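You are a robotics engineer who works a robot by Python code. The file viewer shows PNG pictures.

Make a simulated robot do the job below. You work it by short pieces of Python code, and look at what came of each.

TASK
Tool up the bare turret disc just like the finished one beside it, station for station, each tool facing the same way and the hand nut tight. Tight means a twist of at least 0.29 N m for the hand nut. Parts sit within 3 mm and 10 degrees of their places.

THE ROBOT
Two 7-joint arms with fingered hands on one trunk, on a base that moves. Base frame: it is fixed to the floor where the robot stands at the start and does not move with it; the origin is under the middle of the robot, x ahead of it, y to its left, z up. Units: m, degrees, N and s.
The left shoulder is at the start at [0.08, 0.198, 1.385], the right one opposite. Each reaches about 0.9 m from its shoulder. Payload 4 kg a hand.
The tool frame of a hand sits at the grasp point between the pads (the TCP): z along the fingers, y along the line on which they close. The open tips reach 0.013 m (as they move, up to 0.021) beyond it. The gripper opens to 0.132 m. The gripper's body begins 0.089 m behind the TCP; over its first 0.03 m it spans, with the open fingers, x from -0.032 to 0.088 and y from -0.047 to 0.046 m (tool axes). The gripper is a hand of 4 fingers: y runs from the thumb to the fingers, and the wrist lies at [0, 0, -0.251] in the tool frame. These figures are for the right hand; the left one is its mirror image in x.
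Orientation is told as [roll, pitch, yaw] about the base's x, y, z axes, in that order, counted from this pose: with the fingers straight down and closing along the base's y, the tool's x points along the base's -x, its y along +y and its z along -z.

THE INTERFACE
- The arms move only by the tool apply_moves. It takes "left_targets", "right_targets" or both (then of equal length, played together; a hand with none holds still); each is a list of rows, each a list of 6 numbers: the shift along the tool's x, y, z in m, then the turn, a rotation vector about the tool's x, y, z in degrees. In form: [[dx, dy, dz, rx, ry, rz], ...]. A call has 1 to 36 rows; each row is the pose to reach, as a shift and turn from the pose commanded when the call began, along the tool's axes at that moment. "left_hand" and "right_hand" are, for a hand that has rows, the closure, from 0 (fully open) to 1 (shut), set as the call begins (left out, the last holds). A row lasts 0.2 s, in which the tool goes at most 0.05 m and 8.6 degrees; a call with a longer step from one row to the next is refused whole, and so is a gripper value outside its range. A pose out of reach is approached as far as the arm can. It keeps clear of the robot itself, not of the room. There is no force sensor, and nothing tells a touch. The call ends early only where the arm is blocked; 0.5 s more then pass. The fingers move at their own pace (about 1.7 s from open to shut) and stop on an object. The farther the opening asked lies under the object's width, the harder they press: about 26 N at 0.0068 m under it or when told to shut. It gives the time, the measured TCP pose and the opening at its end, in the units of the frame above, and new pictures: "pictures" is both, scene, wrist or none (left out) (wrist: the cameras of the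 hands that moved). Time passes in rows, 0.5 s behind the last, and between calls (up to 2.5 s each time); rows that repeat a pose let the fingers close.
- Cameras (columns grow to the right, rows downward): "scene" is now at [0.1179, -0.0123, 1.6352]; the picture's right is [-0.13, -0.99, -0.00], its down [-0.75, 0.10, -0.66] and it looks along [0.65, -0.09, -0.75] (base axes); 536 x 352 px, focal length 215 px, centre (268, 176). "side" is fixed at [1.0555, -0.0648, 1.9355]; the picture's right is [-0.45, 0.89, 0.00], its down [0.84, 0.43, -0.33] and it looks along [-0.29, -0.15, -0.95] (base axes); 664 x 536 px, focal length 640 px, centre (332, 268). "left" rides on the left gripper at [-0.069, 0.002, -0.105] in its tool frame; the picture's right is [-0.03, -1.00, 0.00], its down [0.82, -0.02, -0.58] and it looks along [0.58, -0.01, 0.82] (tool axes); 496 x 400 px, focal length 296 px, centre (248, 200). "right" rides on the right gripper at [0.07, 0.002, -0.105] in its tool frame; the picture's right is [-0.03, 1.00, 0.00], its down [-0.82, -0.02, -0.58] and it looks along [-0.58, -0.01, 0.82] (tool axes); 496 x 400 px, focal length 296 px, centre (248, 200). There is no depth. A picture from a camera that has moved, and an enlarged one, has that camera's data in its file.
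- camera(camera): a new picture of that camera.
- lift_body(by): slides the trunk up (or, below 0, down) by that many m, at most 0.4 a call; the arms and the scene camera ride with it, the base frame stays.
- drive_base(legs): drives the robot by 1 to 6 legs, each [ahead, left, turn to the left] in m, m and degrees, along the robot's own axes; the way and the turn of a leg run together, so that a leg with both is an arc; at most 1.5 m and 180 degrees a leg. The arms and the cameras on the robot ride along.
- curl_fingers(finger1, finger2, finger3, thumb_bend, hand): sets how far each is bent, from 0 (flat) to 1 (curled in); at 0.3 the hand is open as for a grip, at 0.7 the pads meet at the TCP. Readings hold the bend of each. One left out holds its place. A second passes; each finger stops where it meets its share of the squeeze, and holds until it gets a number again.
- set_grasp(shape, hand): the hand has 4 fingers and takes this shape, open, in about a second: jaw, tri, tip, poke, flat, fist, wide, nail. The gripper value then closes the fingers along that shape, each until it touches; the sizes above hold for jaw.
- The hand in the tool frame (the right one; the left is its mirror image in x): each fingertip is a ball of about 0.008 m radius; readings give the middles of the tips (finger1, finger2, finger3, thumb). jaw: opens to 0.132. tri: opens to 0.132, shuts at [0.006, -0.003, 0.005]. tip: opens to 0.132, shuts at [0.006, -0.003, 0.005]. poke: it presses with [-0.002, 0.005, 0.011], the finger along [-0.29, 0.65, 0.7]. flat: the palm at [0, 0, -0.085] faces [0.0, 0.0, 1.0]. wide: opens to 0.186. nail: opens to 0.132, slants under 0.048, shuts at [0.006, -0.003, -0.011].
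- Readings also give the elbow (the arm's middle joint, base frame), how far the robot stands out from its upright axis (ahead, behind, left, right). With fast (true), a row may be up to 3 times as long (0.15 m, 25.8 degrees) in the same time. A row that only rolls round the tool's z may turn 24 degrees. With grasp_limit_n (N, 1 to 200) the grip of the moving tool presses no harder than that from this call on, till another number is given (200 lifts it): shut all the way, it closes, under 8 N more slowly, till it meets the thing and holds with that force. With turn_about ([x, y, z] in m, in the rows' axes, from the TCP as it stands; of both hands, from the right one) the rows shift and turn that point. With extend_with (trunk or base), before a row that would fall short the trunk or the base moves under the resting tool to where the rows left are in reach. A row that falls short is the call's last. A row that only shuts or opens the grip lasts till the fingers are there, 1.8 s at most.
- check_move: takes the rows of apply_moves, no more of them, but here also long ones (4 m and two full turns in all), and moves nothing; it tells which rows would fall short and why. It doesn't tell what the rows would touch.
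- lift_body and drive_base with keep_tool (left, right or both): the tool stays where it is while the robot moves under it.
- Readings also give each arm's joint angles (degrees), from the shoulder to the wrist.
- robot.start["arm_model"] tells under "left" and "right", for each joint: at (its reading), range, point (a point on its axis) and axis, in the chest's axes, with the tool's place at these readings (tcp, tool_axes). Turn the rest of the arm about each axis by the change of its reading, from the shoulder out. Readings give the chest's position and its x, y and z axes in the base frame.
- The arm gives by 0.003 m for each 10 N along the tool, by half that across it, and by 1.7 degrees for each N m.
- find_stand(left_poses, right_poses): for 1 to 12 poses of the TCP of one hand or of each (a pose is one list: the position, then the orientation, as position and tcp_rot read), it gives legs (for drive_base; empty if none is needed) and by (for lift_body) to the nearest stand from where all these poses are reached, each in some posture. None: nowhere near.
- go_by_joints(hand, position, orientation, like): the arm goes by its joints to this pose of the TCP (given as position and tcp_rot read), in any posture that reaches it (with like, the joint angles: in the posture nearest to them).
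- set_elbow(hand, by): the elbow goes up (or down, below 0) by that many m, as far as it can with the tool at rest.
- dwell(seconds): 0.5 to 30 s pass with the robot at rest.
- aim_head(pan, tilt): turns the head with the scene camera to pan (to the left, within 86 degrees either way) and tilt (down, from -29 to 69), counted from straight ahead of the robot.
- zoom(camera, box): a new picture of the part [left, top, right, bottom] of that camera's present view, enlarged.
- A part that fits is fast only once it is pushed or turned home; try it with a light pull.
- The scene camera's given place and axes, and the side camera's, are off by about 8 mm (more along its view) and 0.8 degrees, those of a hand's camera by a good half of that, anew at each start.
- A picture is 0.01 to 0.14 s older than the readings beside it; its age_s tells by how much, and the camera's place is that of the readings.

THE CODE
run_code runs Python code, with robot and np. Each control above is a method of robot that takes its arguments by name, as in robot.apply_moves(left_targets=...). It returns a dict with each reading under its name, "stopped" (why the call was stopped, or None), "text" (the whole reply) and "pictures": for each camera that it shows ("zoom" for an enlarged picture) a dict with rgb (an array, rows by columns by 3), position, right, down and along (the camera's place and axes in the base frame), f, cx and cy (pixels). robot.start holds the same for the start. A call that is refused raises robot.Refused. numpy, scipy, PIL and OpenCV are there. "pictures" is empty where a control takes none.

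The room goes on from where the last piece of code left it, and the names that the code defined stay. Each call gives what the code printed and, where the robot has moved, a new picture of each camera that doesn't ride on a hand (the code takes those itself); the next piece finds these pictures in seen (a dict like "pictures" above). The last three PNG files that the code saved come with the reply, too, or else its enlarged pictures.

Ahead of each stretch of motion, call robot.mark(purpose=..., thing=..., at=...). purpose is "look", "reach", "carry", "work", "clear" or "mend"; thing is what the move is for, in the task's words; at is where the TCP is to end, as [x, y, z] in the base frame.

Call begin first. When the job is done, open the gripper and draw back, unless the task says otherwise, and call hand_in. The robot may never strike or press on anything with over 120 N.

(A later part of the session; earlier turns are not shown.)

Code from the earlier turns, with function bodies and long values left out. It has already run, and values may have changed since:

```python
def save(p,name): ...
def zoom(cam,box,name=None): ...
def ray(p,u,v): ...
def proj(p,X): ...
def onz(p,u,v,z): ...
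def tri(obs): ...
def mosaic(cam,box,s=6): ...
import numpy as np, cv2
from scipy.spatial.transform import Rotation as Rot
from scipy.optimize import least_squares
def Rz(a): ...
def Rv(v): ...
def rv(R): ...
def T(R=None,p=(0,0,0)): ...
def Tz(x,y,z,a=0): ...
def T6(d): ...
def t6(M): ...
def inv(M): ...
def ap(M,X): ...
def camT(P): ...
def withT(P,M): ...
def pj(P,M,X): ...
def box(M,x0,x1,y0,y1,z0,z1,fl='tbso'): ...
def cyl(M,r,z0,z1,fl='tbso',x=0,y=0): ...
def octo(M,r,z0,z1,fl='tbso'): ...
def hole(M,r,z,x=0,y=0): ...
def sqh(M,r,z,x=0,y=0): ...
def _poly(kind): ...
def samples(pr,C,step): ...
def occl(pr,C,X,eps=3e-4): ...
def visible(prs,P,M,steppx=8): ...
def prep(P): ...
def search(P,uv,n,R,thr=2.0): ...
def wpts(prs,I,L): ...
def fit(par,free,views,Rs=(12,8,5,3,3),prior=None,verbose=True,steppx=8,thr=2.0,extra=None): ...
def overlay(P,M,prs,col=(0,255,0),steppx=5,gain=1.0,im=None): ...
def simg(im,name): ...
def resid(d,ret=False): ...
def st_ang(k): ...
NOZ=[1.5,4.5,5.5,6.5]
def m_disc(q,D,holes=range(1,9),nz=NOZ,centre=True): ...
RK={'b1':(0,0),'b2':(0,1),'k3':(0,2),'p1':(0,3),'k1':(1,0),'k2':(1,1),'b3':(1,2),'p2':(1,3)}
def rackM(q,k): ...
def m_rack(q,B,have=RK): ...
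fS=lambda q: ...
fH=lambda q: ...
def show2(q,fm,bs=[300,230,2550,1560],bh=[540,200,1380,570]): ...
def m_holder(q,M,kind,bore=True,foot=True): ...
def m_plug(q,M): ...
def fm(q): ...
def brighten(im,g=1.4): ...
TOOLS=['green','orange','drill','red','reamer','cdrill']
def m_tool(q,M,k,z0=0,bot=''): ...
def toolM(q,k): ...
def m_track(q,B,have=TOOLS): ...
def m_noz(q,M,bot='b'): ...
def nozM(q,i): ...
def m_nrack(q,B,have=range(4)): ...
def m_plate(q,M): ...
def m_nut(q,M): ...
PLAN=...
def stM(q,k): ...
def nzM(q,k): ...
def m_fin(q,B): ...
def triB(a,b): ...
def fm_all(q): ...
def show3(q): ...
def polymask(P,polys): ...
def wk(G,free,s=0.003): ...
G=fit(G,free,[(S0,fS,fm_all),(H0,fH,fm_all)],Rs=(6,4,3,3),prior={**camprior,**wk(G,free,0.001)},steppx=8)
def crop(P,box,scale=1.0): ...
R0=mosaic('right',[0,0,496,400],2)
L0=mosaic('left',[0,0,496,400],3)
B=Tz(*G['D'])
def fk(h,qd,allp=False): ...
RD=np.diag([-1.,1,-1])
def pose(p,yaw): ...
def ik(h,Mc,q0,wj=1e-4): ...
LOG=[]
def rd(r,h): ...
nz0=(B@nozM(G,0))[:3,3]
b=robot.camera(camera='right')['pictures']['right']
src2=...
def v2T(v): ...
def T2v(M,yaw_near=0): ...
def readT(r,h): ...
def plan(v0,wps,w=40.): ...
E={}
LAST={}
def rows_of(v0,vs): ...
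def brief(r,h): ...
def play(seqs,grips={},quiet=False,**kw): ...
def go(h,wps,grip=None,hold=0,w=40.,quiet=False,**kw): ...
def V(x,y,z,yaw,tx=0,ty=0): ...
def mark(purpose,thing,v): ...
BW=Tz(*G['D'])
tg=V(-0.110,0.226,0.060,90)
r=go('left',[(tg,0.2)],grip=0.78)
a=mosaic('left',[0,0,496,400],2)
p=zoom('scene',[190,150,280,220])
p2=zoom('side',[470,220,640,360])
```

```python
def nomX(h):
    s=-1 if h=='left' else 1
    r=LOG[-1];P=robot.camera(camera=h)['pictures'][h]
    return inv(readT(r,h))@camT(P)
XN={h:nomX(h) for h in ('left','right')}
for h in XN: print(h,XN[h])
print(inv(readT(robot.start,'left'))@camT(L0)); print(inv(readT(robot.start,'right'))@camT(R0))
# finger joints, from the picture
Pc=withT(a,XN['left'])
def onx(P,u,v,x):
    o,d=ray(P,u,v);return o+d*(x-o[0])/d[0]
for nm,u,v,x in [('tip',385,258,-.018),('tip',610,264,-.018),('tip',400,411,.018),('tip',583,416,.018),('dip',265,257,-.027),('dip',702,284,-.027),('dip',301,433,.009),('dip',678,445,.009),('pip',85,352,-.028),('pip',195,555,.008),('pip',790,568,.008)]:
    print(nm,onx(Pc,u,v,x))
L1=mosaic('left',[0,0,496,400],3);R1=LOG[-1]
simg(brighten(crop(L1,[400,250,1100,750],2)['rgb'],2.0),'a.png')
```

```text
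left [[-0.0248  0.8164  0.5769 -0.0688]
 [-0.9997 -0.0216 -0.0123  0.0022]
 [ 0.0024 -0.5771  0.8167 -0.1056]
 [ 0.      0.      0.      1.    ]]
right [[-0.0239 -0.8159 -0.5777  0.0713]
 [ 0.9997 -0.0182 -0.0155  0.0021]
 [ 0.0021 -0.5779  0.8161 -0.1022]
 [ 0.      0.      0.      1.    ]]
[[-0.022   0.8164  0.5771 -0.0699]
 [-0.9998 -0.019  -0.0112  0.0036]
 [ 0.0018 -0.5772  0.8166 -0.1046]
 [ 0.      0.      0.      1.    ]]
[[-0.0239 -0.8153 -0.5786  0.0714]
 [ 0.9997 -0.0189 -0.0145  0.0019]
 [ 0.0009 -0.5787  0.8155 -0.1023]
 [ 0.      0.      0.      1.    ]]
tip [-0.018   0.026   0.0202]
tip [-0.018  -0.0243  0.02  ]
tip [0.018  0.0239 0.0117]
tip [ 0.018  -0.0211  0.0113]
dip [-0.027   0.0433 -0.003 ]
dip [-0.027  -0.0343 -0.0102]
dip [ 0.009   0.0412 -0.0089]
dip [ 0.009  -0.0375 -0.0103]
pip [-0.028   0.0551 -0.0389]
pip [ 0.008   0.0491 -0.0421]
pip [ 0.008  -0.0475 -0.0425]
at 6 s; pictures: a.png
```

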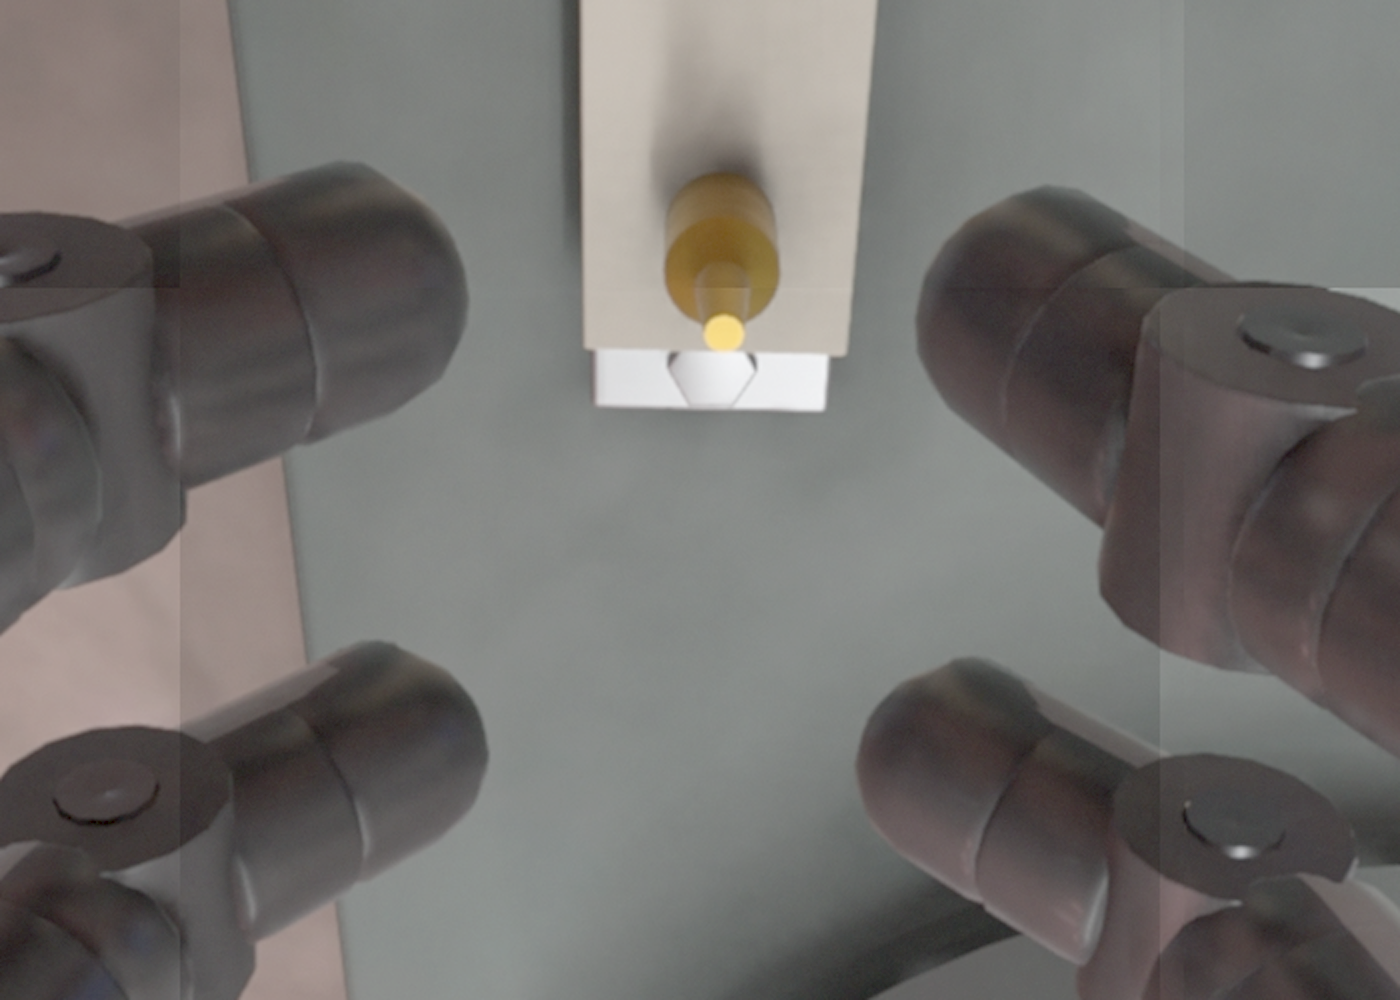

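```python
src3=r'''
_samples0=globals().get('_samples0',samples)
def samples(pr,C,step):
    if 'a' in pr[3]:
        a=np.radians(np.linspace(-80,80,int(min(max(2.8*pr[2][0]/step,10),50))))
        return np.c_[np.cos(a),np.sin(a),np.ones(len(a))],np.c_[-np.sin(a),np.cos(a),np.zeros(len(a))]
    return _samples0(pr,C,step)
def sphere_arc(c,r,C,dirv):
    z=C-c;d=np.linalg.norm(z);z=z/d;x=dirv-z*(dirv@z);x/=np.linalg.norm(x)
    return cyl(T(np.stack([x,np.cross(z,x),z],1),c+z*r*r/d),r*np.sqrt(1-r*r/d/d),-1e-5,0,'ta')
def chain(tip):
    s=np.sign(tip[1]);y=abs(tip[1]);x=tip[0]
    dip=np.array([x,s*np.interp(y,[0.008,0.022,0.074],[0.023,0.035,0.074]),np.interp(y,[0.008,0.022,0.074],[-0.009,-0.011,-0.016])])
    pip=np.array([x,s*np.interp(y,[0.008,0.022,0.074],[0.036,0.046,0.066]),np.interp(y,[0.008,0.022,0.074],[-0.039,-0.042,-0.046])])
    return [np.array(tip,float),dip,pip,np.array([x,s*0.033,-0.09])]
def fmask(P,Xc,tips,grow=0.002,im=None,body=False):
    """Xc: the camera's pose in the tool frame"""
    m=np.zeros(P['rgb'].shape[:2],np.uint8) if im is None else im
    def ball(c,r):
        z=(c-Xc[:3,3]);d=np.linalg.norm(z);z=z/d
        x=np.cross(z,[0.3,0.5,0.81]);x/=np.linalg.norm(x);y=np.cross(z,x);a=np.linspace(0,2*np.pi,20)[:-1]
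        X=c+r*(np.outer(np.cos(a),x)+np.outer(np.sin(a),y))
        if np.min((X-Xc[:3,3])@Xc[:3,2])<0.01: return
        cv2.fillConvexPoly(m,cv2.convexHull(np.clip(pj(P,Xc,X),-2e4,2e4).astype(np.int32)),1)
    for t in tips:
        ch=chain(t);rr=[0.008,0.011,0.013,0.014]
        for i in range(3):
            for s in np.linspace(0,1,9): ball(ch[i]*(1-s)+ch[i+1]*s,rr[i]*(1-s)+rr[i+1]*s+grow)
    for x in np.linspace(-0.03,0.03,4):
        for y in np.linspace(-0.03,0.03,7): ball(np.array([x*0.6,y,-0.10]),0.018)
    if body:
        for z in np.linspace(-0.11,-0.27,9): ball(np.array([0,0,z]),0.05)
    return m
def m_tips(tips,Xc,r):
    out=[]
    for t in tips:
        ch=chain(t);out.append(sphere_arc(ch[0],r,Xc[:3,3],ch[0]-ch[1]))
    return out
def symtips(r,h):
    t=np.array(r[h+'_fingertips']);t[:,0]=np.sign(t[:,0])*0.018;t[:,2]=t[:,2].mean();t[:,1]=np.sign(t[:,1])*np.abs(t[:,1]).mean();return t
ST=dict(rack=list(RK),tools=list(TOOLS),noz=[0,1,2,3],dnoz=[],st={},dtool=[],plate='table',nut='table')
def m_scene(q,st=None,parts='drtnpf'):
    st=st or ST;B=np.eye(4);p=[]
    if 'd' in parts:
        p+=m_disc(q,B,[k for k in range(1,9) if k not in st['st']],[k for k in NOZ if k not in st['dnoz']])
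        for k in st['dnoz']: p+=m_noz(q,nzM(q,k))
        for k,d in st['st'].items():
            M=stM(q,k)@T6(d);p+=m_plug(q,M) if PLAN[k][0]=='p' else m_holder(q,M,PLAN[k][0])
            if k in st['dtool']: p+=m_tool(q,M@Tz(0,0,q['hh']+q['tdz'],180),PLAN[k][1],-q['tdz'])
        if st['plate']=='disc': p+=m_plate(q,Tz(0,0,q['Fpz']))
        if st['nut']=='disc': p+=m_nut(q,Tz(0,0,q['Fnz']))
    if 'r' in parts: p+=m_rack(q,B,st['rack'])
    if 't' in parts: p+=m_track(q,B,st['tools'])
    if 'n' in parts: p+=m_nrack(q,B,st['noz'])
    if 'p' in parts:
        if st['plate']=='table': p+=m_plate(q,Tz(*q['PL']))
        if st['nut']=='table': p+=m_nut(q,Tz(*q['NU']))
    if 'f' in parts: p+=m_fin(q,B)
    return p
'''
open('vis2.py','w').write(src3);exec(src3)
XN['left']=T(XN['left'][:3,:3],[-0.069,0.002,-0.105]);XN['right']=T(XN['right'][:3,:3],[0.07,0.002,-0.105])
for P in (L0,L1): P['blur']=1.5;P.pop('mask',None)
t0=symtips(robot.start,'left');t1=symtips(R1,'left');print(t0,t1)
fX=lambda q:T(None,q['x'][:3])@XN['left']@T(Rv(q['x'][3:]))
q=dict(x=np.array([-0.004,-0.001,-0.002,0,0,0]),r=0.008)
v=[(L0,fX,lambda q:m_tips(t0,fX(q),q['r'])),(L1,fX,lambda q:m_tips(t1,fX(q),q['r']))]
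q=fit(q,['x','r'],v,Rs=(30,20,10,6,4),prior={'x':(np.zeros(6),[.005,.005,.005,.5,.5,.5]),'r':(0.008,0.0003)})
XL=fX(q);print(XL)
im=overlay(L1,XL,m_tips(t1,XL,q['r']),gain=1.8);m=fmask(L1,XL,t1);im[cv2.morphologyEx(m,cv2.MORPH_GRADIENT,np.ones((3,3)))>0]=(255,0,0)
im=overlay(L1,v2T(E['left'])@XL,m_scene(G),col=(255,255,0),im=im);simg(im,'a.png')
im=overlay(L0,XL,m_tips(t0,XL,q['r']),gain=1.8);m=fmask(L0,XL,t0);im[cv2.morphologyEx(m,cv2.MORPH_GRADIENT,np.ones((3,3)))>0]=(255,0,0)
im=overlay(L0,inv(BW)@readT(robot.start,'left')@XL,m_scene(G),col=(255,255,0),im=im);simg(im,'b.png')
```

```text
[[-0.018   0.0738  0.005 ]
 [ 0.018   0.0738  0.005 ]
 [ 0.018  -0.0738  0.005 ]
 [-0.018  -0.0738  0.005 ]] [[-0.018   0.0224  0.0053]
 [ 0.018   0.0224  0.0053]
 [ 0.018  -0.0224  0.0053]
 [-0.018  -0.0224  0.0053]]
matched/of/median px [(67, 67, 0.71), (78, 78, 0.93)]
   x [ 0.0068  0.0006  0.0034  0.3     0.8077 -0.1754] +- [0.0002 0.0001 0.0001 0.125  0.0609 0.025 ]
   r 0.00798 +- [0.]
[[-0.0354  0.8193  0.5722 -0.0622]
 [-0.9993 -0.0248 -0.0263  0.0027]
 [-0.0074 -0.5728  0.8197 -0.1016]
 [ 0.      0.      0.      1.    ]]
at 6 s; pictures: a.png, b.png
```

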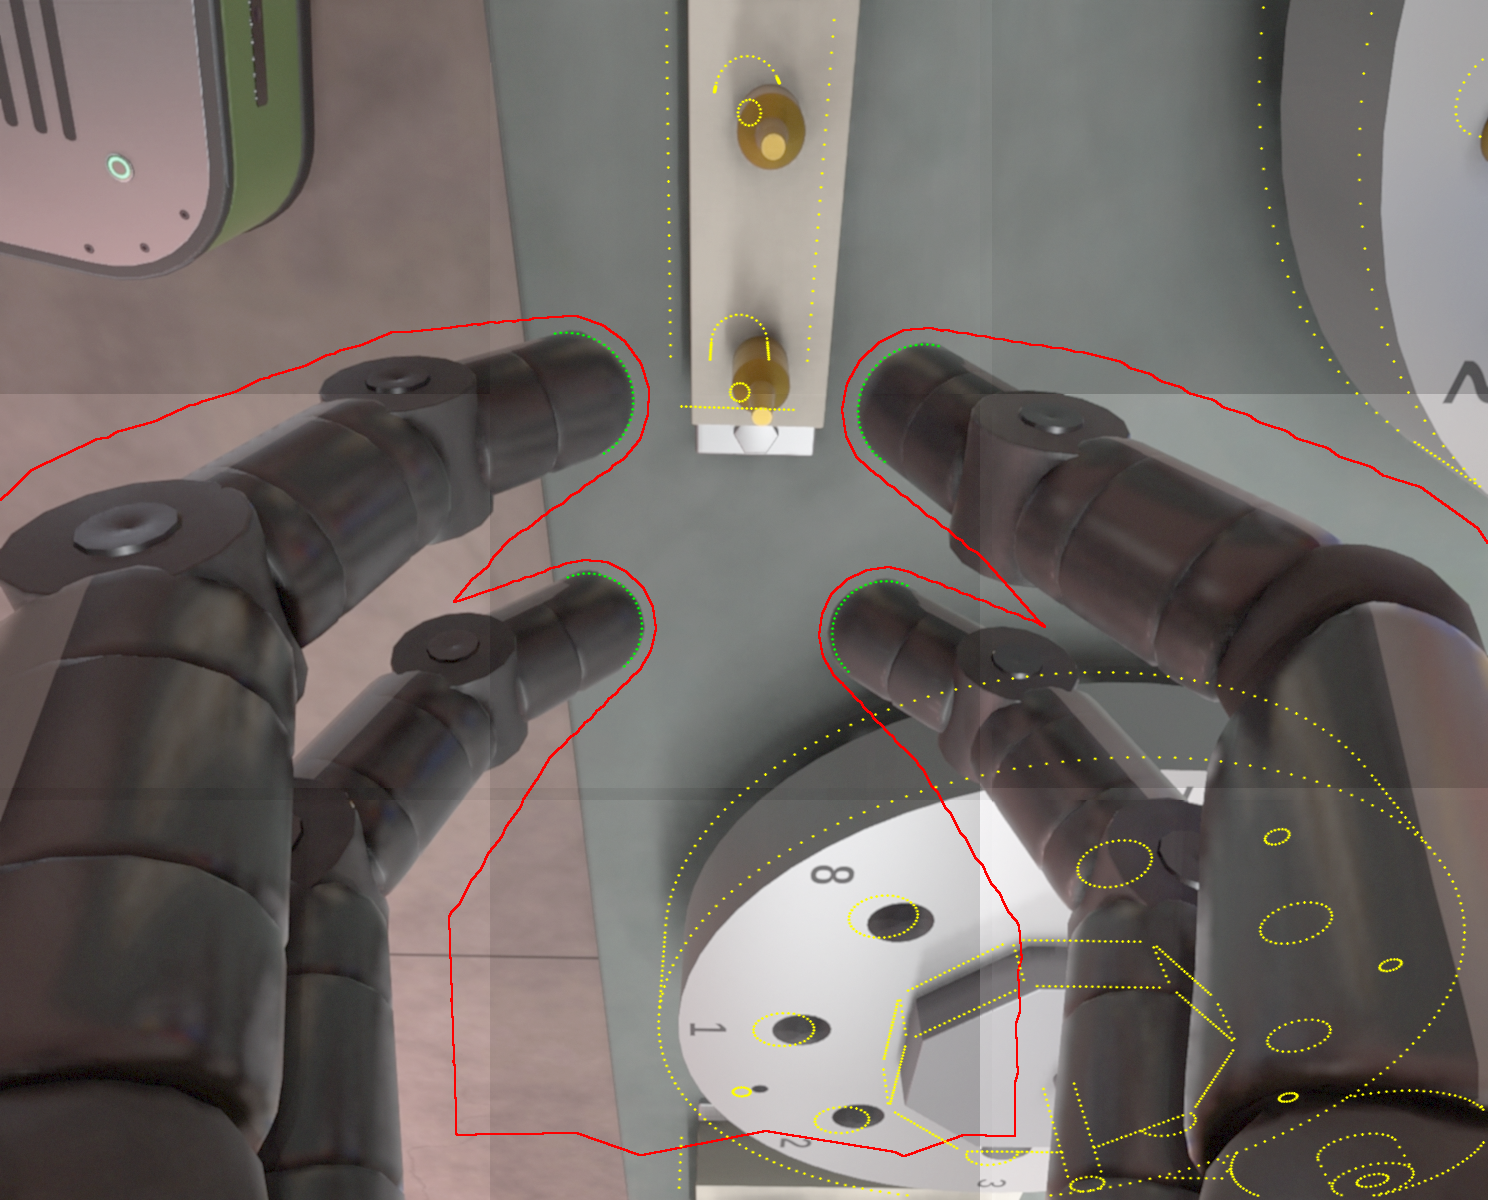

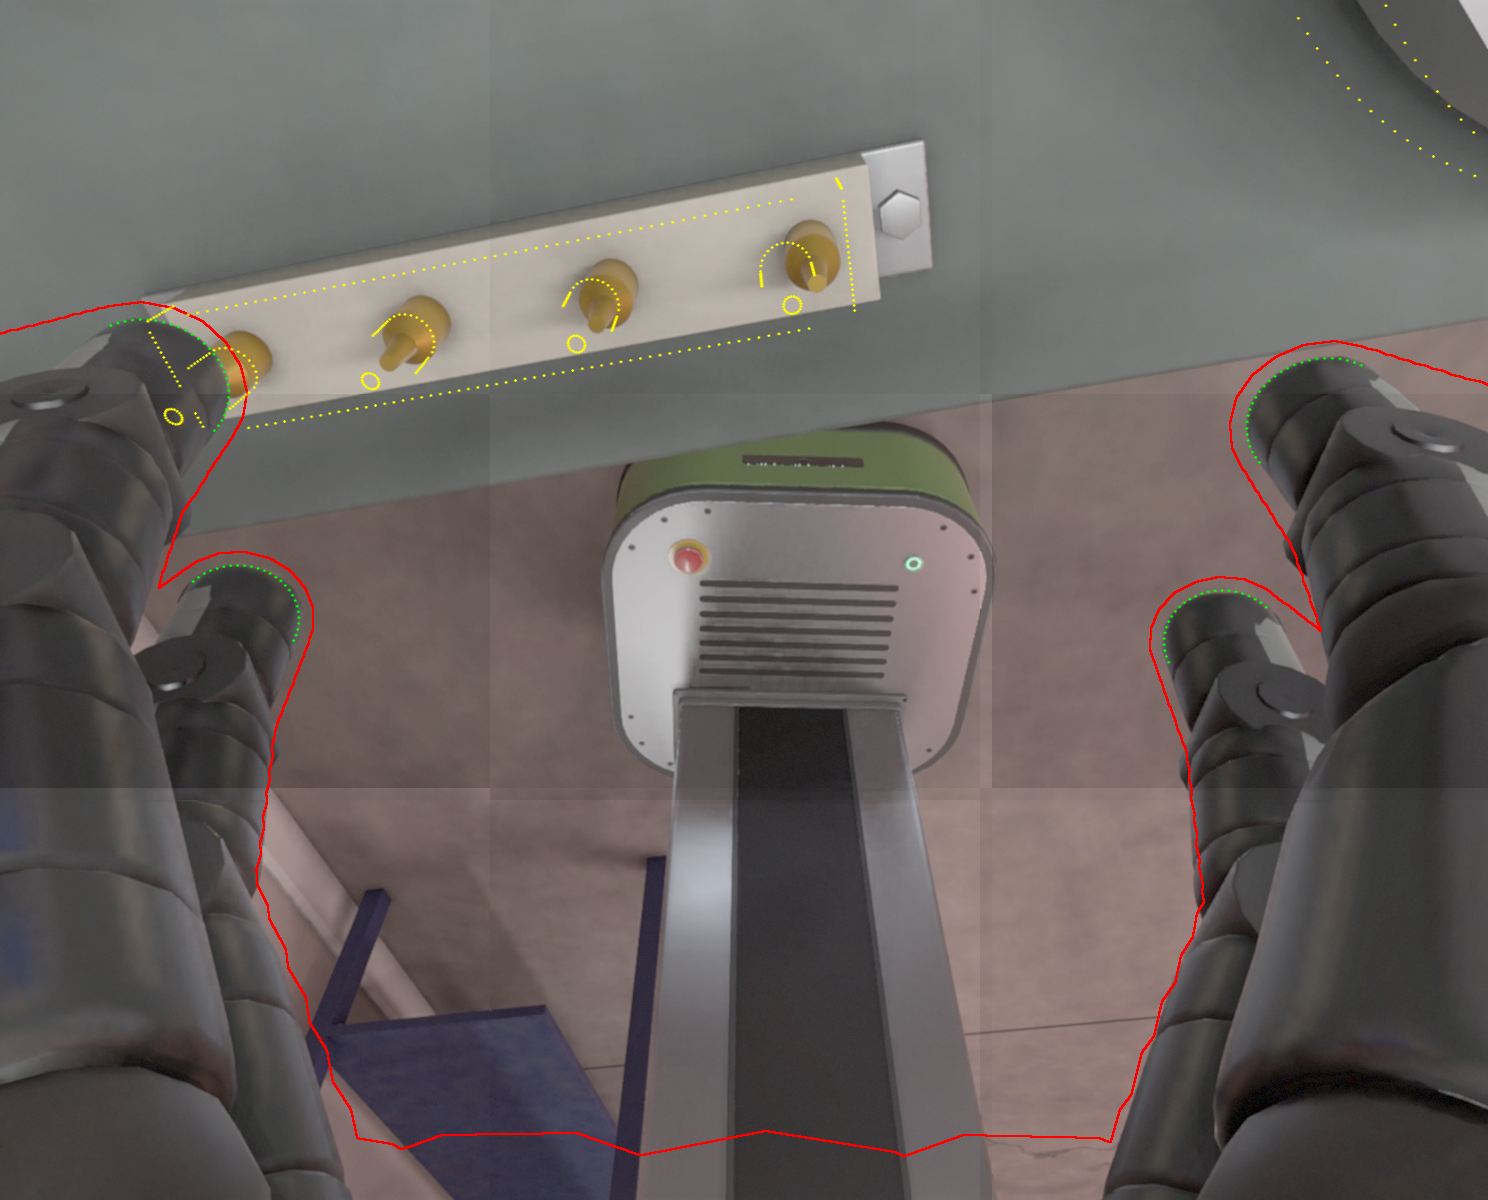

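```python
def m_noz(q,M,bot='b'):
    a=q['noz'];return [cyl(M,a[0],0,a[1],'tso'+bot),cyl(M,0.004,a[1],a[1]+0.004,'o'),cyl(M,0.0022,a[1],a[3]-0.001,'o'),cyl(M,a[2],a[3]-0.001,a[3],'to')]
XL0=XL.copy()
L0m=dict(L0);L0m['mask']=fmask(L0,XL,t0);L1m=dict(L1);L1m['mask']=fmask(L1,XL,t1)
A0=readT(robot.start,'left');A1=readT(R1,'left')
q2=dict(G);q2.update(x=q['x'],r=0.008,b=np.r_[G['D'][:3]+np.array([-0.005,0.003,-0.003]),0,0,G['D'][3]],e0=np.zeros(6),e1=np.zeros(6))
fB=lambda q:T(Rv([q['b'][3],q['b'][4],0])@Rz(q['b'][5]),q['b'][:3])
def fms(q): return m_scene(q,parts='dnf')
v=[(L0m,lambda q:inv(fB(q))@A0@T6(q['e0'])@fX(q),fms),(L1m,lambda q:inv(fB(q))@A1@T6(q['e1'])@fX(q),fms),
   (L0,fX,lambda q:m_tips(t0,fX(q),q['r'])),(L1,fX,lambda q:m_tips(t1,fX(q),q['r']))]
L0['w']=L1['w']=0.3
pr={'x':(np.zeros(6),[.005,.005,.005,.5,.5,.5]),'e0':(np.zeros(6),[.0003]*3+[.06]*3),'e1':(np.zeros(6),[.0003]*3+[.06]*3),'b':(q2['b'],[.01,.01,.01,.02,.02,1])}
q2=fit(q2,['x','b','e0','e1'],v,Rs=(30,20,12,8,5,4),prior=pr)
pr['noz']=(G['noz'],0.001);pr['nk']=(G['nk'],0.0002)
q2=fit(q2,['x','b','e0','e1','noz','nk'],v,Rs=(8,5,4,4),prior=pr)
simg(overlay(L1m,v[1][1](q2),fms(q2),gain=1.3),'a.png');simg(overlay(crop(L0m,[0,0,1488,500]),v[0][1](q2),fms(q2),gain=1.3),'b.png')
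```

```text
matched/of/median px [(163, 345, 0.4), (115, 556, 1.32), (29, 69, 2.47), (55, 79, 1.52)]
   x [ 0.0046  0.002   0.0092 -1.8451  1.6427  0.3086] +- [0.0003 0.0003 0.0004 0.1164 0.152  0.156 ]
   b [ 0.7856 -0.1258  0.895   0.003   0.0066 12.405 ] +- [0.0007 0.0006 0.0006 0.0198 0.0198 0.1956]
   e0 [ 0.0001  0.      0.0003 -0.0073 -0.0151 -0.0284] +- [0.0003 0.0003 0.0003 0.058  0.0578 0.0492]
   e1 [ 0.     -0.0001 -0.0003  0.0345  0.0411  0.0296] +- [0.0003 0.0003 0.0003 0.0585 0.0574 0.0492]
matched/of/median px [(165, 338, 0.29), (113, 566, 1.24), (32, 68, 1.77), (53, 79, 1.12)]
   x [ 0.0034  0.0014  0.0096 -2.3547  1.375   0.2805] +- [0.0003 0.0004 0.0003 0.1273 0.1472 0.1341]
   b [ 0.7849 -0.1264  0.8966  0.0035  0.0051 12.3087] +- [0.0007 0.0005 0.0006 0.0198 0.0199 0.1689]
   e0 [ 0.0001 -0.      0.0003 -0.0044 -0.008   0.0057] +- [0.0003 0.0003 0.0003 0.0582 0.0578 0.0514]
   e1 [-0.     -0.0001 -0.0003  0.0271  0.0417 -0.0049] +- [0.0003 0.0003 0.0003 0.0585 0.0575 0.0514]
   noz [0.0064 0.0138 0.0028 0.0298] +- [0.0001 0.0004 0.0001 0.0004]
   nk [-0.1097  0.2198 -0.0395] +- [0.0002 0.0001 0.0002]
at 6 s; pictures: a.png, b.png
```

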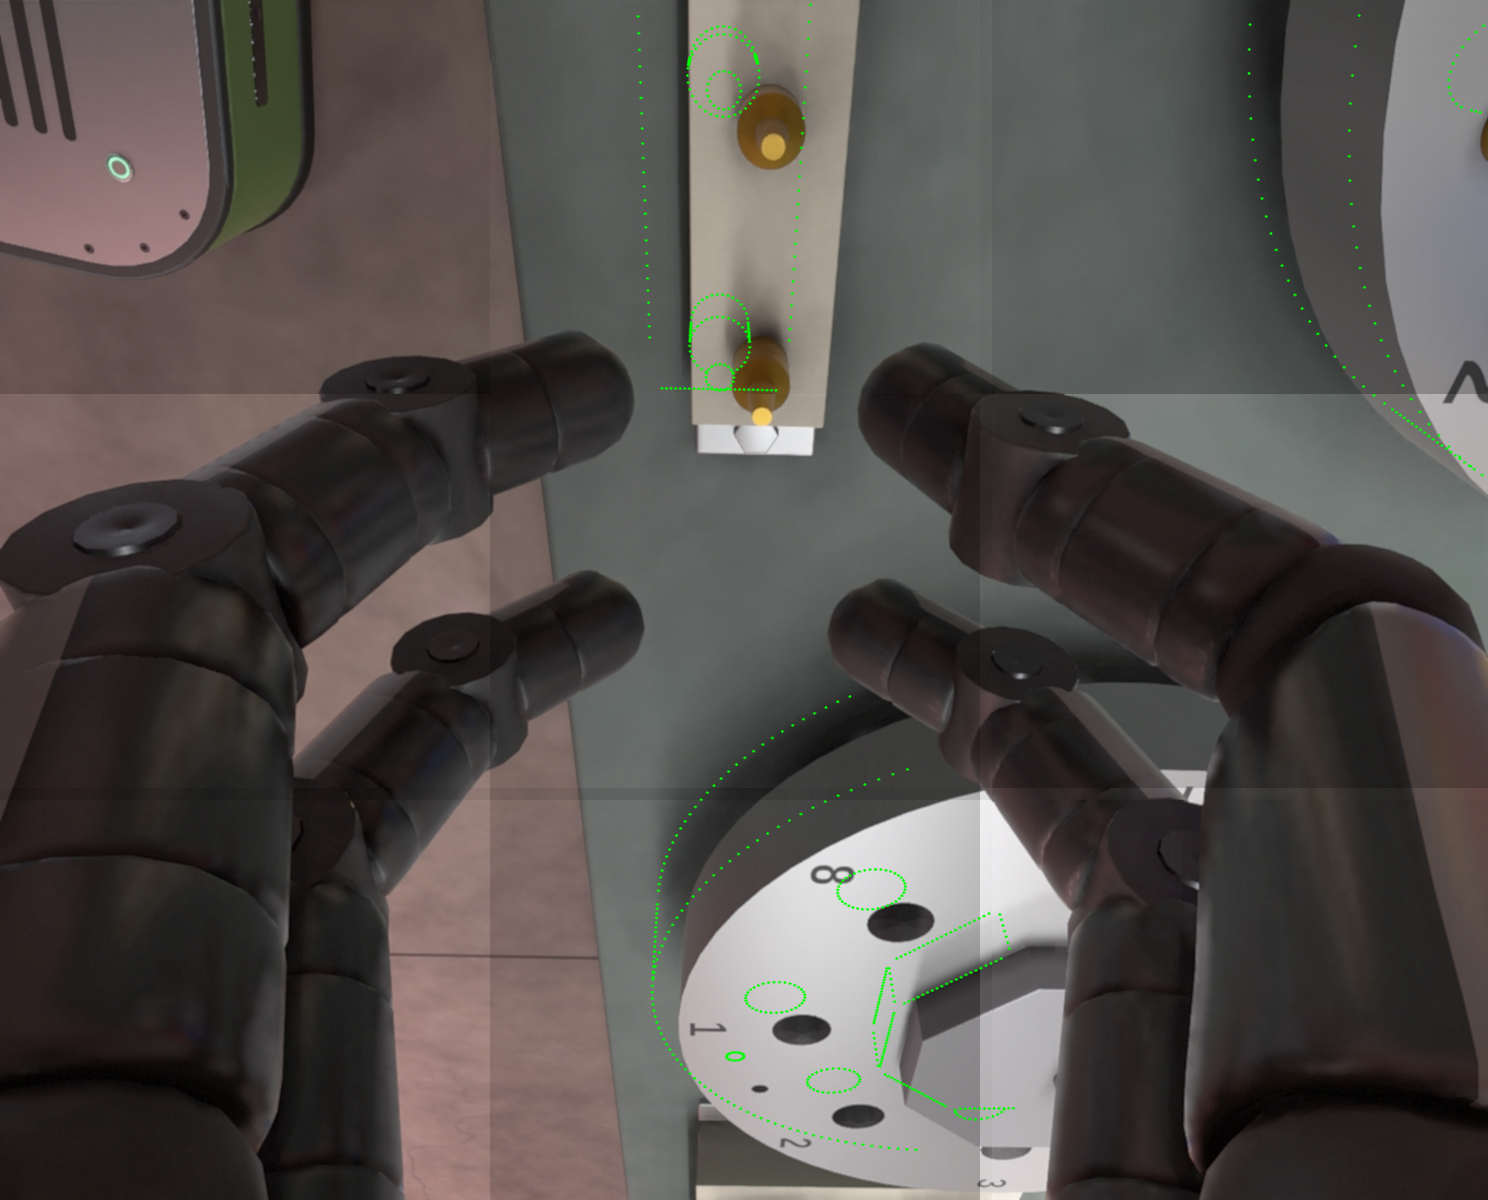

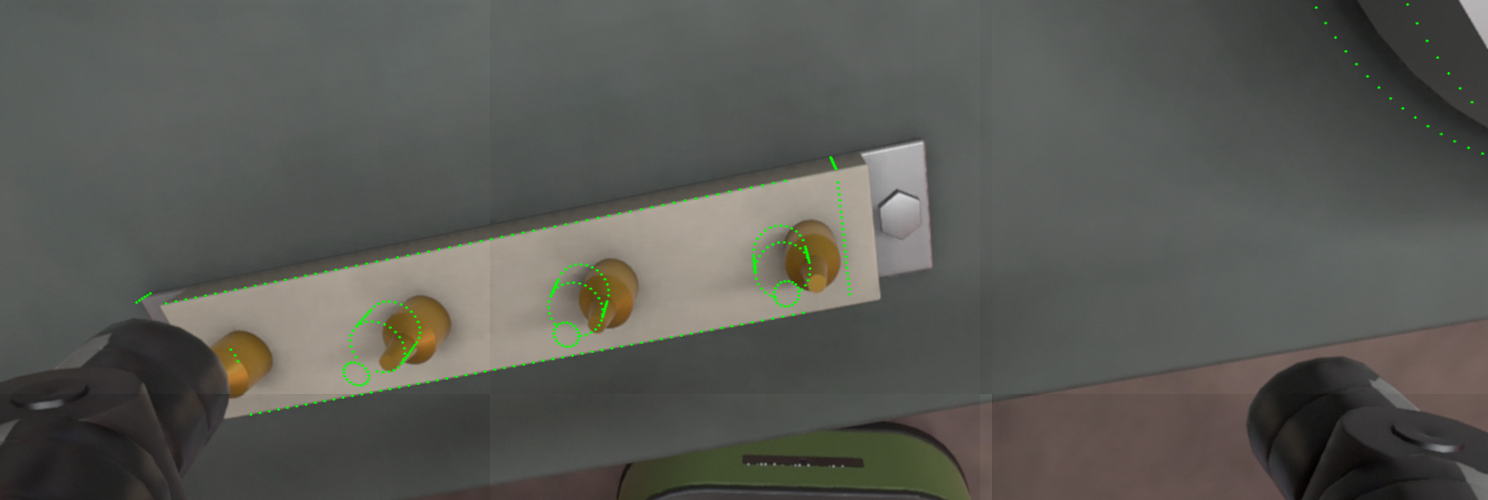

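```python
src4=r'''
def gradimg(P,sig):
    g=cv2.GaussianBlur(prep(P),(0,0),sig);return cv2.Sobel(g,cv2.CV_32F,1,0,ksize=3)/8*sig,cv2.Sobel(g,cv2.CV_32F,0,1,ksize=3)/8*sig
def coarse(P,M,prs,rng=(0.01,0.01,0.01),step=0.001,sig=2.5,cap=6.):
    """best shift of the model (in its own frame) to lie on the picture's edges"""
    I,L,uv,n=visible(prs,P,M,12)
    if len(I)>500: k=np.linspace(0,len(I)-1,500).astype(int);I,L,uv,n=I[k],L[k],uv[k],n[k]
    X=wpts(prs,I,L);gx,gy=gradimg(P,sig)
    ax=[np.arange(-r,r+1e-9,step) if r>0 else np.zeros(1) for r in rng];D=np.stack(np.meshgrid(*ax,indexing='ij'),-1).reshape(-1,3);sc=[]
    for i in range(0,len(D),4000):
        u=(pj(P,M,X[None]+D[i:i+4000,None])-0.5).astype(np.float32)
        a=cv2.remap(gx,u[...,0],u[...,1],cv2.INTER_LINEAR);b=cv2.remap(gy,u[...,0],u[...,1],cv2.INTER_LINEAR)
        g=np.linalg.norm(a*n[None,:,0,None]+b*n[None,:,1,None],axis=2)/np.sqrt(3)
        sc.append((g/(g+cap)).mean(1))
    sc=np.concatenate(sc);j=sc.argmax();return D[j],sc[j],np.median(sc)
'''
open('vis3.py','w').write(src4);exec(src4)
res=[]
for Pm,A in ((L0m,A0),(L1m,A1)):
    M=inv(BW)@A@XL0;prs=m_scene(G,parts='dnf')
    d,s,sm=coarse(Pm,M,prs);print(d,s,sm)
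    M=T(None,-d)@M
    qq=fit(dict(e=np.zeros(6)),['e'],[(Pm,lambda q:M@T6(q['e']),lambda q:prs)],Rs=(10,6,4,3),prior={'e':(np.zeros(6),[.005]*3+[1.]*3)})
    res.append(M@T6(qq['e']));print(T2v(res[-1]@inv(XL0)),T2v(inv(BW)@A))
simg(overlay(L1m,res[1],prs,gain=1.3),'a.png');simg(overlay(crop(L0m,[0,0,1488,500]),res[0],prs,gain=1.3),'b.png')
```

```text
[ 0.004 -0.006 -0.   ] 0.68425401235756 0.2419006751862455
matched/of/median px [(345, 358, 0.2)]
   e [ 0.0027 -0.0041  0.0007 -0.9362 -0.7788 -0.0124] +- [0.0002 0.0003 0.0001 0.0921 0.0454 0.0338]
[ -0.1131   0.2366   0.0873   0.8013   0.803  -12.5109] [ -0.1102   0.2318   0.0892   0.       0.     -12.068 ]
[ 0.005 -0.005 -0.002] 0.6470114318677276 0.23835431312003544
matched/of/median px [(504, 513, 0.37)]
   e [ 0.0024 -0.0042  0.003  -0.9619 -0.6505 -0.1009] +- [0.0002 0.0001 0.0001 0.0198 0.0517 0.0302]
[-0.1142  0.232   0.059  -0.9775  0.3621 89.5333] [-0.1102  0.2269  0.0607 -0.0006 -0.2    89.832 ]
at 6 s; pictures: a.png, b.png
```

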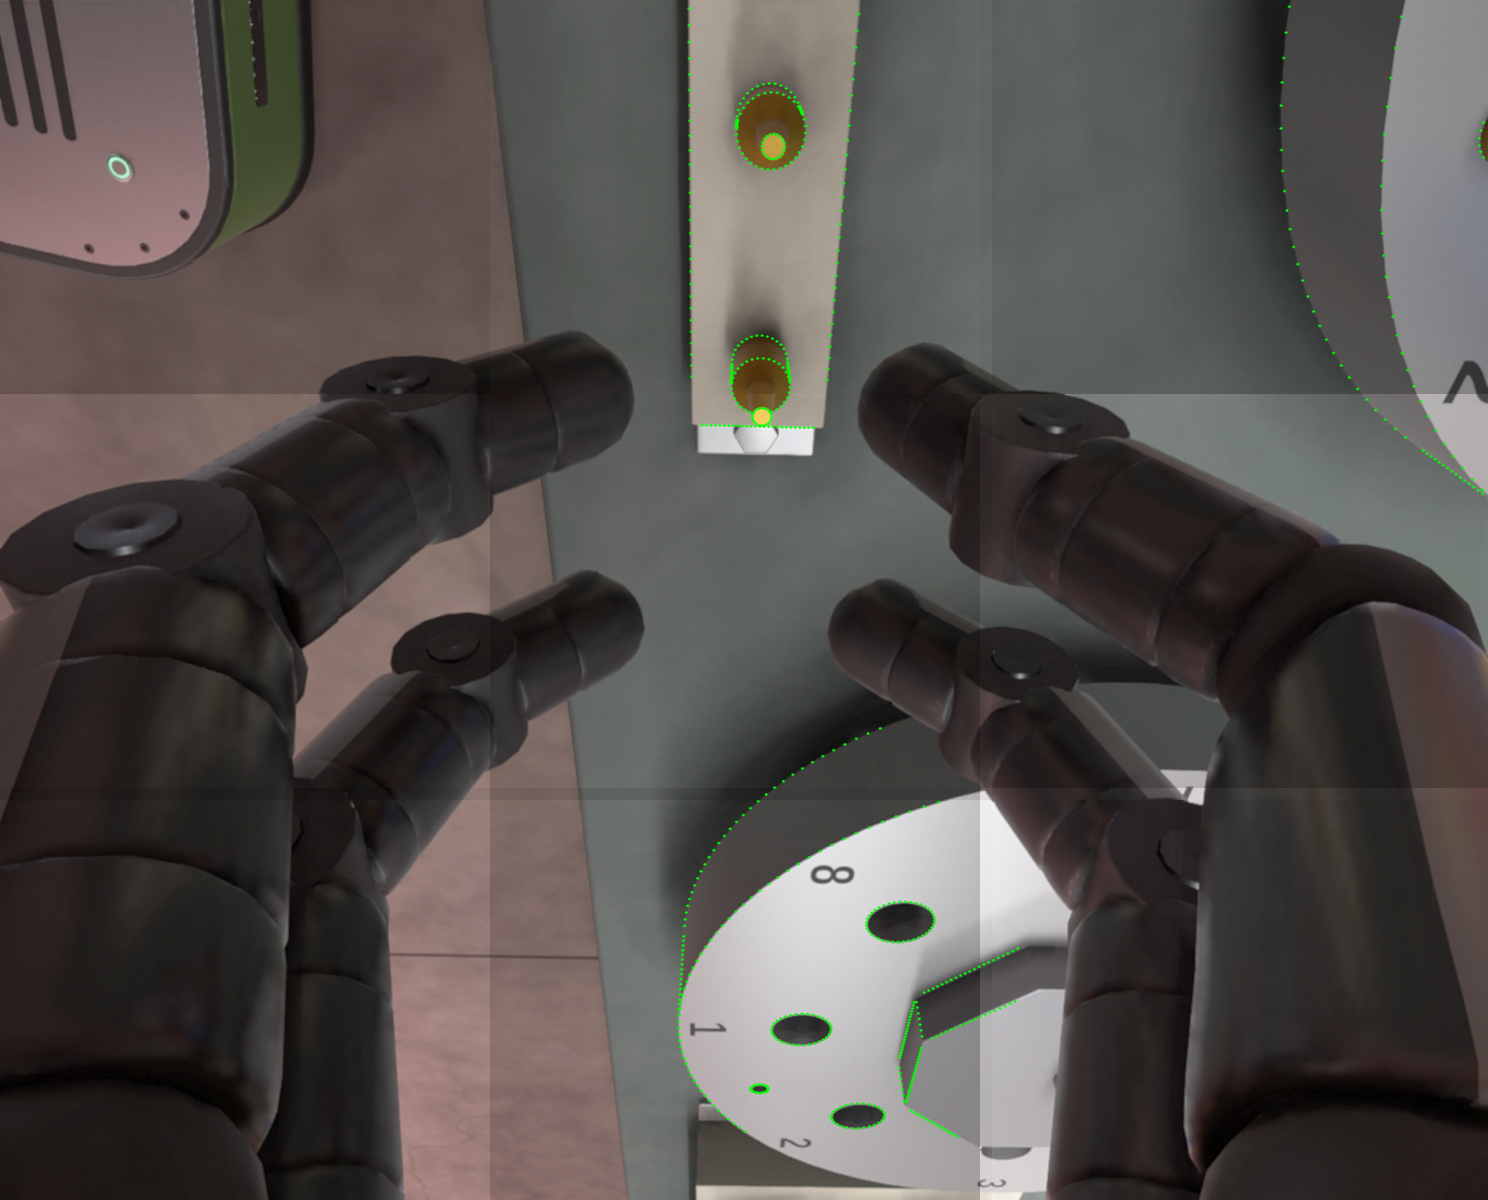

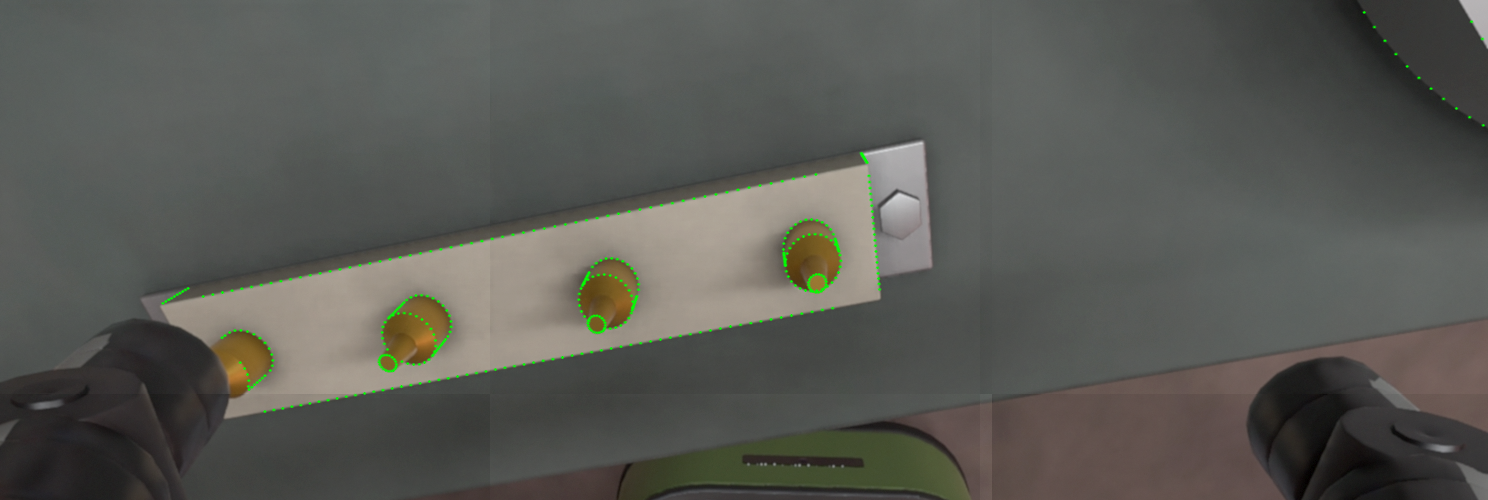

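```python
CAL={'left':[(A0,res[0]),(A1,res[1])],'right':[]}
def handeye(obs,X0,Xtip,B0,tipw=0.0005):
    tp=np.array([0,0,0.005]);c=ap(inv(Xtip),tp)
    def f(x):
        X=T(None,x[:3])@X0@T(Rv(x[3:6]));Bm=T(None,x[6:9])@B0@T(Rv(x[9:12]));out=[]
        for A,C in obs:
            e=t6(inv(inv(Bm)@A)@C@inv(X));out+=list(e/np.array([.0005]*3+[.12]*3))
        out+=list((ap(X,c)-tp)/tipw)+list(x[9:11]/0.05)
        return np.array(out)
    r=least_squares(f,np.zeros(12),x_scale=[.001]*3+[.1]*3+[.001]*3+[.1]*3);x=r.x
    print(np.round(r.fun,1))
    return T(None,x[:3])@X0@T(Rv(x[3:6])),T(None,x[6:9])@B0@T(Rv(x[9:12]))
XL,B1=handeye(CAL['left'],XL0,XL0,BW);print(XL,t6(inv(XN['left'])@XL),t6(B1))
q=dict(x=np.zeros(6),r=0.008)
fX=lambda q:T(None,q['x'][:3])@XL@T(Rv(q['x'][3:]))
L0['w']=L1['w']=1
v=[(L0,fX,lambda q:m_tips(t0,fX(q),q['r'])),(L1,fX,lambda q:m_tips(t1,fX(q),q['r']))]
q=fit(q,['x','r'],v,Rs=(10,6,4),prior={'x':(np.zeros(6),[.005,.005,.005,.01,.01,.01]),'r':(0.008,0.0003)})
# each tip by itself
for P,t in ((L0,t0),(L1,t1)):
    qq=fit(dict(t=t.ravel()),['t'],[(P,lambda q:XL,lambda q:m_tips(q['t'].reshape(4,3),XL,0.008))],Rs=(10,6,4),prior={'t':(t.ravel(),np.tile([.001,.001,.0002],4))},verbose=0.5);print(qq['t'].reshape(4,3)*1000)
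```

```text
[-0.  -0.   0.1 -0.2  0.1  0.6 -0.   0.  -0.1  0.2 -0.1 -0.6 -0.  -0.  -0.  -0.1  0.1]
[[-0.2377  0.7866  0.5699 -0.0623]
 [-0.9713 -0.1945 -0.1367  0.0145]
 [ 0.0033 -0.5861  0.8103 -0.1005]
 [ 0.      0.      0.      1.    ]] [ -0.0127   0.0026   0.0074  -0.6658   7.1314 -10.063 ] [ 0.8307 -0.0923  0.8991 -0.0063  0.0026 24.2617]
matched/of/median px [(3, 64, 1.49), (7, 72, 1.99)]
   x [ 0.0004  0.0007 -0.0008  0.      0.     -0.0002] +- [0.0004 0.0001 0.0008 0.01   0.01   0.01  ]
   r 0.00805 +- [0.0001]
matched/of/median px [(6, 68, 0.08)]
[[-17.9379  73.5528   5.0296]
 [ 18.029   73.8394   5.0245]
 [ 18.1281 -73.8338   5.0221]
 [-18.217  -74.5205   5.0063]]
matched/of/median px [(11, 77, 0.71)]
[[-18.4296  22.7841   5.2577]
 [ 18.2873  22.75     5.2416]
 [ 18.0064 -22.6336   5.2465]
 [-18.5737 -21.733    5.2639]]
at 6 s; pictures: none, as the robot has not moved
```

```python
def handeye(obs,X0,Xtip,B0,tipw=0.0005):
    tp=np.array([[0,0.05,0.005],[0,-0.05,0.005]]);c=ap(inv(Xtip),tp)
    def f(x):
        X=T(None,x[:3])@X0@T(Rv(x[3:6]));Bm=T(None,x[6:9])@B0@T(Rv(x[9:12]));out=[]
        for A,C in obs:
            e=t6(inv(inv(Bm)@A)@C@inv(X));out+=list(e/np.array([.0005]*3+[.12]*3))
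        out+=list((ap(X,c)-tp).ravel()/tipw)+list(x[9:11]/0.05)
        return np.array(out)
    r=least_squares(f,np.zeros(12),x_scale=[.001]*3+[.1]*3+[.001]*3+[.1]*3);x=r.x
    print(np.round(r.fun,1))
    return T(None,x[:3])@X0@T(Rv(x[3:6])),T(None,x[6:9])@B0@T(Rv(x[9:12]))
XL,B1=handeye(CAL['left'],XL0,XL0,BW);print(XL,t6(inv(XN['left'])@XL),t6(B1))
q=dict(x=np.zeros(6),r=0.008)
q=fit(q,['x','r'],v,Rs=(10,6,4),prior={'x':(np.zeros(6),[.005,.005,.005,.01,.01,.01]),'r':(0.008,0.0003)})
for P,t in ((L0,t0),(L1,t1)):
    qq=fit(dict(t=t.ravel()),['t'],[(P,lambda q:XL,lambda q:m_tips(q['t'].reshape(4,3),XL,0.008))],Rs=(10,6,4),prior={'t':(t.ravel(),np.tile([.001,.001,.0002],4))},verbose=0.5);print(qq['t'].reshape(4,3)*1000)
```

```text
[-0.6  0.   0.1 -0.4 -0.1  0.6 -0.1  0.6 -0.1 -0.   0.1 -0.6 -0.3  0.3 -1.  -0.4  0.3  1.  -0.1  0. ]
[[-0.0358  0.8095  0.5861 -0.0642]
 [-0.9994 -0.0307 -0.0187  0.0018]
 [ 0.0029 -0.5864  0.81   -0.1005]
 [ 0.      0.      0.      1.    ]] [ 0.0001  0.0014  0.0065 -0.656   0.3451 -0.5314] [ 0.7927 -0.1292  0.8991 -0.0058  0.0017 12.562 ]
matched/of/median px [(58, 68, 1.24), (78, 78, 1.08)]
   x [ 0.0001 -0.0003  0.0001 -0.0002  0.0014  0.005 ] +- [0.     0.     0.0001 0.01   0.0099 0.0095]
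   r 0.008 +- [0.]
matched/of/median px [(68, 68, 0.45)]
[[-17.9786  74.2548   5.0029]
 [ 18.5416  74.6673   4.9942]
 [ 17.9221 -73.4173   5.0375]
 [-18.6753 -73.0926   5.0399]]
matched/of/median px [(78, 78, 0.54)]
[[-18.2481  22.5761   5.2772]
 [ 18.1794  22.4233   5.2472]
 [ 17.9524 -21.7134   5.2588]
 [-18.3184 -22.2073   5.25  ]]
at 6 s; pictures: none, as the robot has not moved
```

```python
X={'left':XL,'right':XN['right']}
BW=Tz(*B1[:3,3],t6(B1)[5])
E['left']=T2v(res[1]@inv(XL),90);print(E['left'])
tgt=ap(BW,np.array([-0.47,0,0]))[:2]-np.array([-0.0013,-0.0024]);turn=12.6
leg=Rz(-turn/2)[:2,:2]@tgt;print(tgt,leg)
mark('reach','first coolant nozzle',E['left'])
r=robot.drive_base(legs=[[float(leg[0]),float(leg[1]),turn]],keep_tool='left');LOG.append(r);LAST['r']=r
print(r['text'])
print(ap(inv(BW),np.r_[r['robot x, y, heading'][:2],0]))
brief(r,'left');brief(r,'right')
```

```text
[-0.1141  0.2317  0.059  -0.009  -0.2    89.512 ]
[ 0.3353 -0.229 ] [ 0.3081 -0.2644]
time: 14.6
left_position: [0.6339, 0.0738, 0.9591]
left_tcp_rot: [-0.1, 0.1, 102.4]
left_finger_gap: 0.0289
left_shape: tip
left_bend: [0.62, 0.62, 0.62, 0.61]
left_fingertips: [[-0.0179, 0.0222, 0.0052], [0.0176, 0.0219, 0.0054], [0.0178, -0.0223, 0.0052], [-0.0178, -0.023, 0.0052]]
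left_joint angles: [7.0, -35.7, 53.6, 99.9, 107.7, 162.2, -79.8]
left_elbow: [0.3582, -0.0247, 1.0992]
right_position: [0.7543, -0.4229, 0.9857]
right_tcp_rot: [0.0, 0.2, 12.7]
right_finger_gap: 0.1318
right_shape: tri
right_bend: [0.3, 0.3, 0.3, 0.3]
right_fingertips: [[0.0178, 0.0742, 0.0049], [-0.017, 0.0738, 0.0042], [-0.0173, -0.0744, 0.0048], [0.0177, -0.0742, 0.005]]
right_joint angles: [16.8, -41.5, 72.0, 86.4, 109.6, 159.8, 2.8]
right_elbow: [0.4671, -0.4015, 1.1315]
trunk travel left (down, up): [-0.794, 0.046]
robot x, y, heading: [0.3421, -0.2315, 12.5]
stands out: [0.417, 0.275, 0.325, 0.365]
chest position: [0.3399, -0.2269, 1.3852]
chest axes: [[0.9754, 0.2203, -0.0008], [-0.2203, 0.9754, 0.0001], [0.0008, 0.0001, 1.0]]
head pan, tilt: [-7.7, 48.9]
[-0.4621 -0.0019 -0.8991]
t=14.6 left read(B) [-110.9  232.7   60. ] [-0.1  -0.1  89.84] est [-114.1  231.7   59. ] [-0.01 -0.2  89.51] gap 0.0289 stopped None q [7.0, -35.7, 53.6, 99.9, 107.7, 162.2, -79.8] chest z 1.3852
t=14.6 right read(B) [-101.4 -278.3   86.6] [-0.    0.2   0.14] est [-447.8  -63.4   90.4] [  0.14   0.17 -12.27] gap 0.1318 stopped None q [16.8, -41.5, 72.0, 86.4, 109.6, 159.8, 2.8] chest z 1.3852
at 15 s; pictures: scene, side
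```

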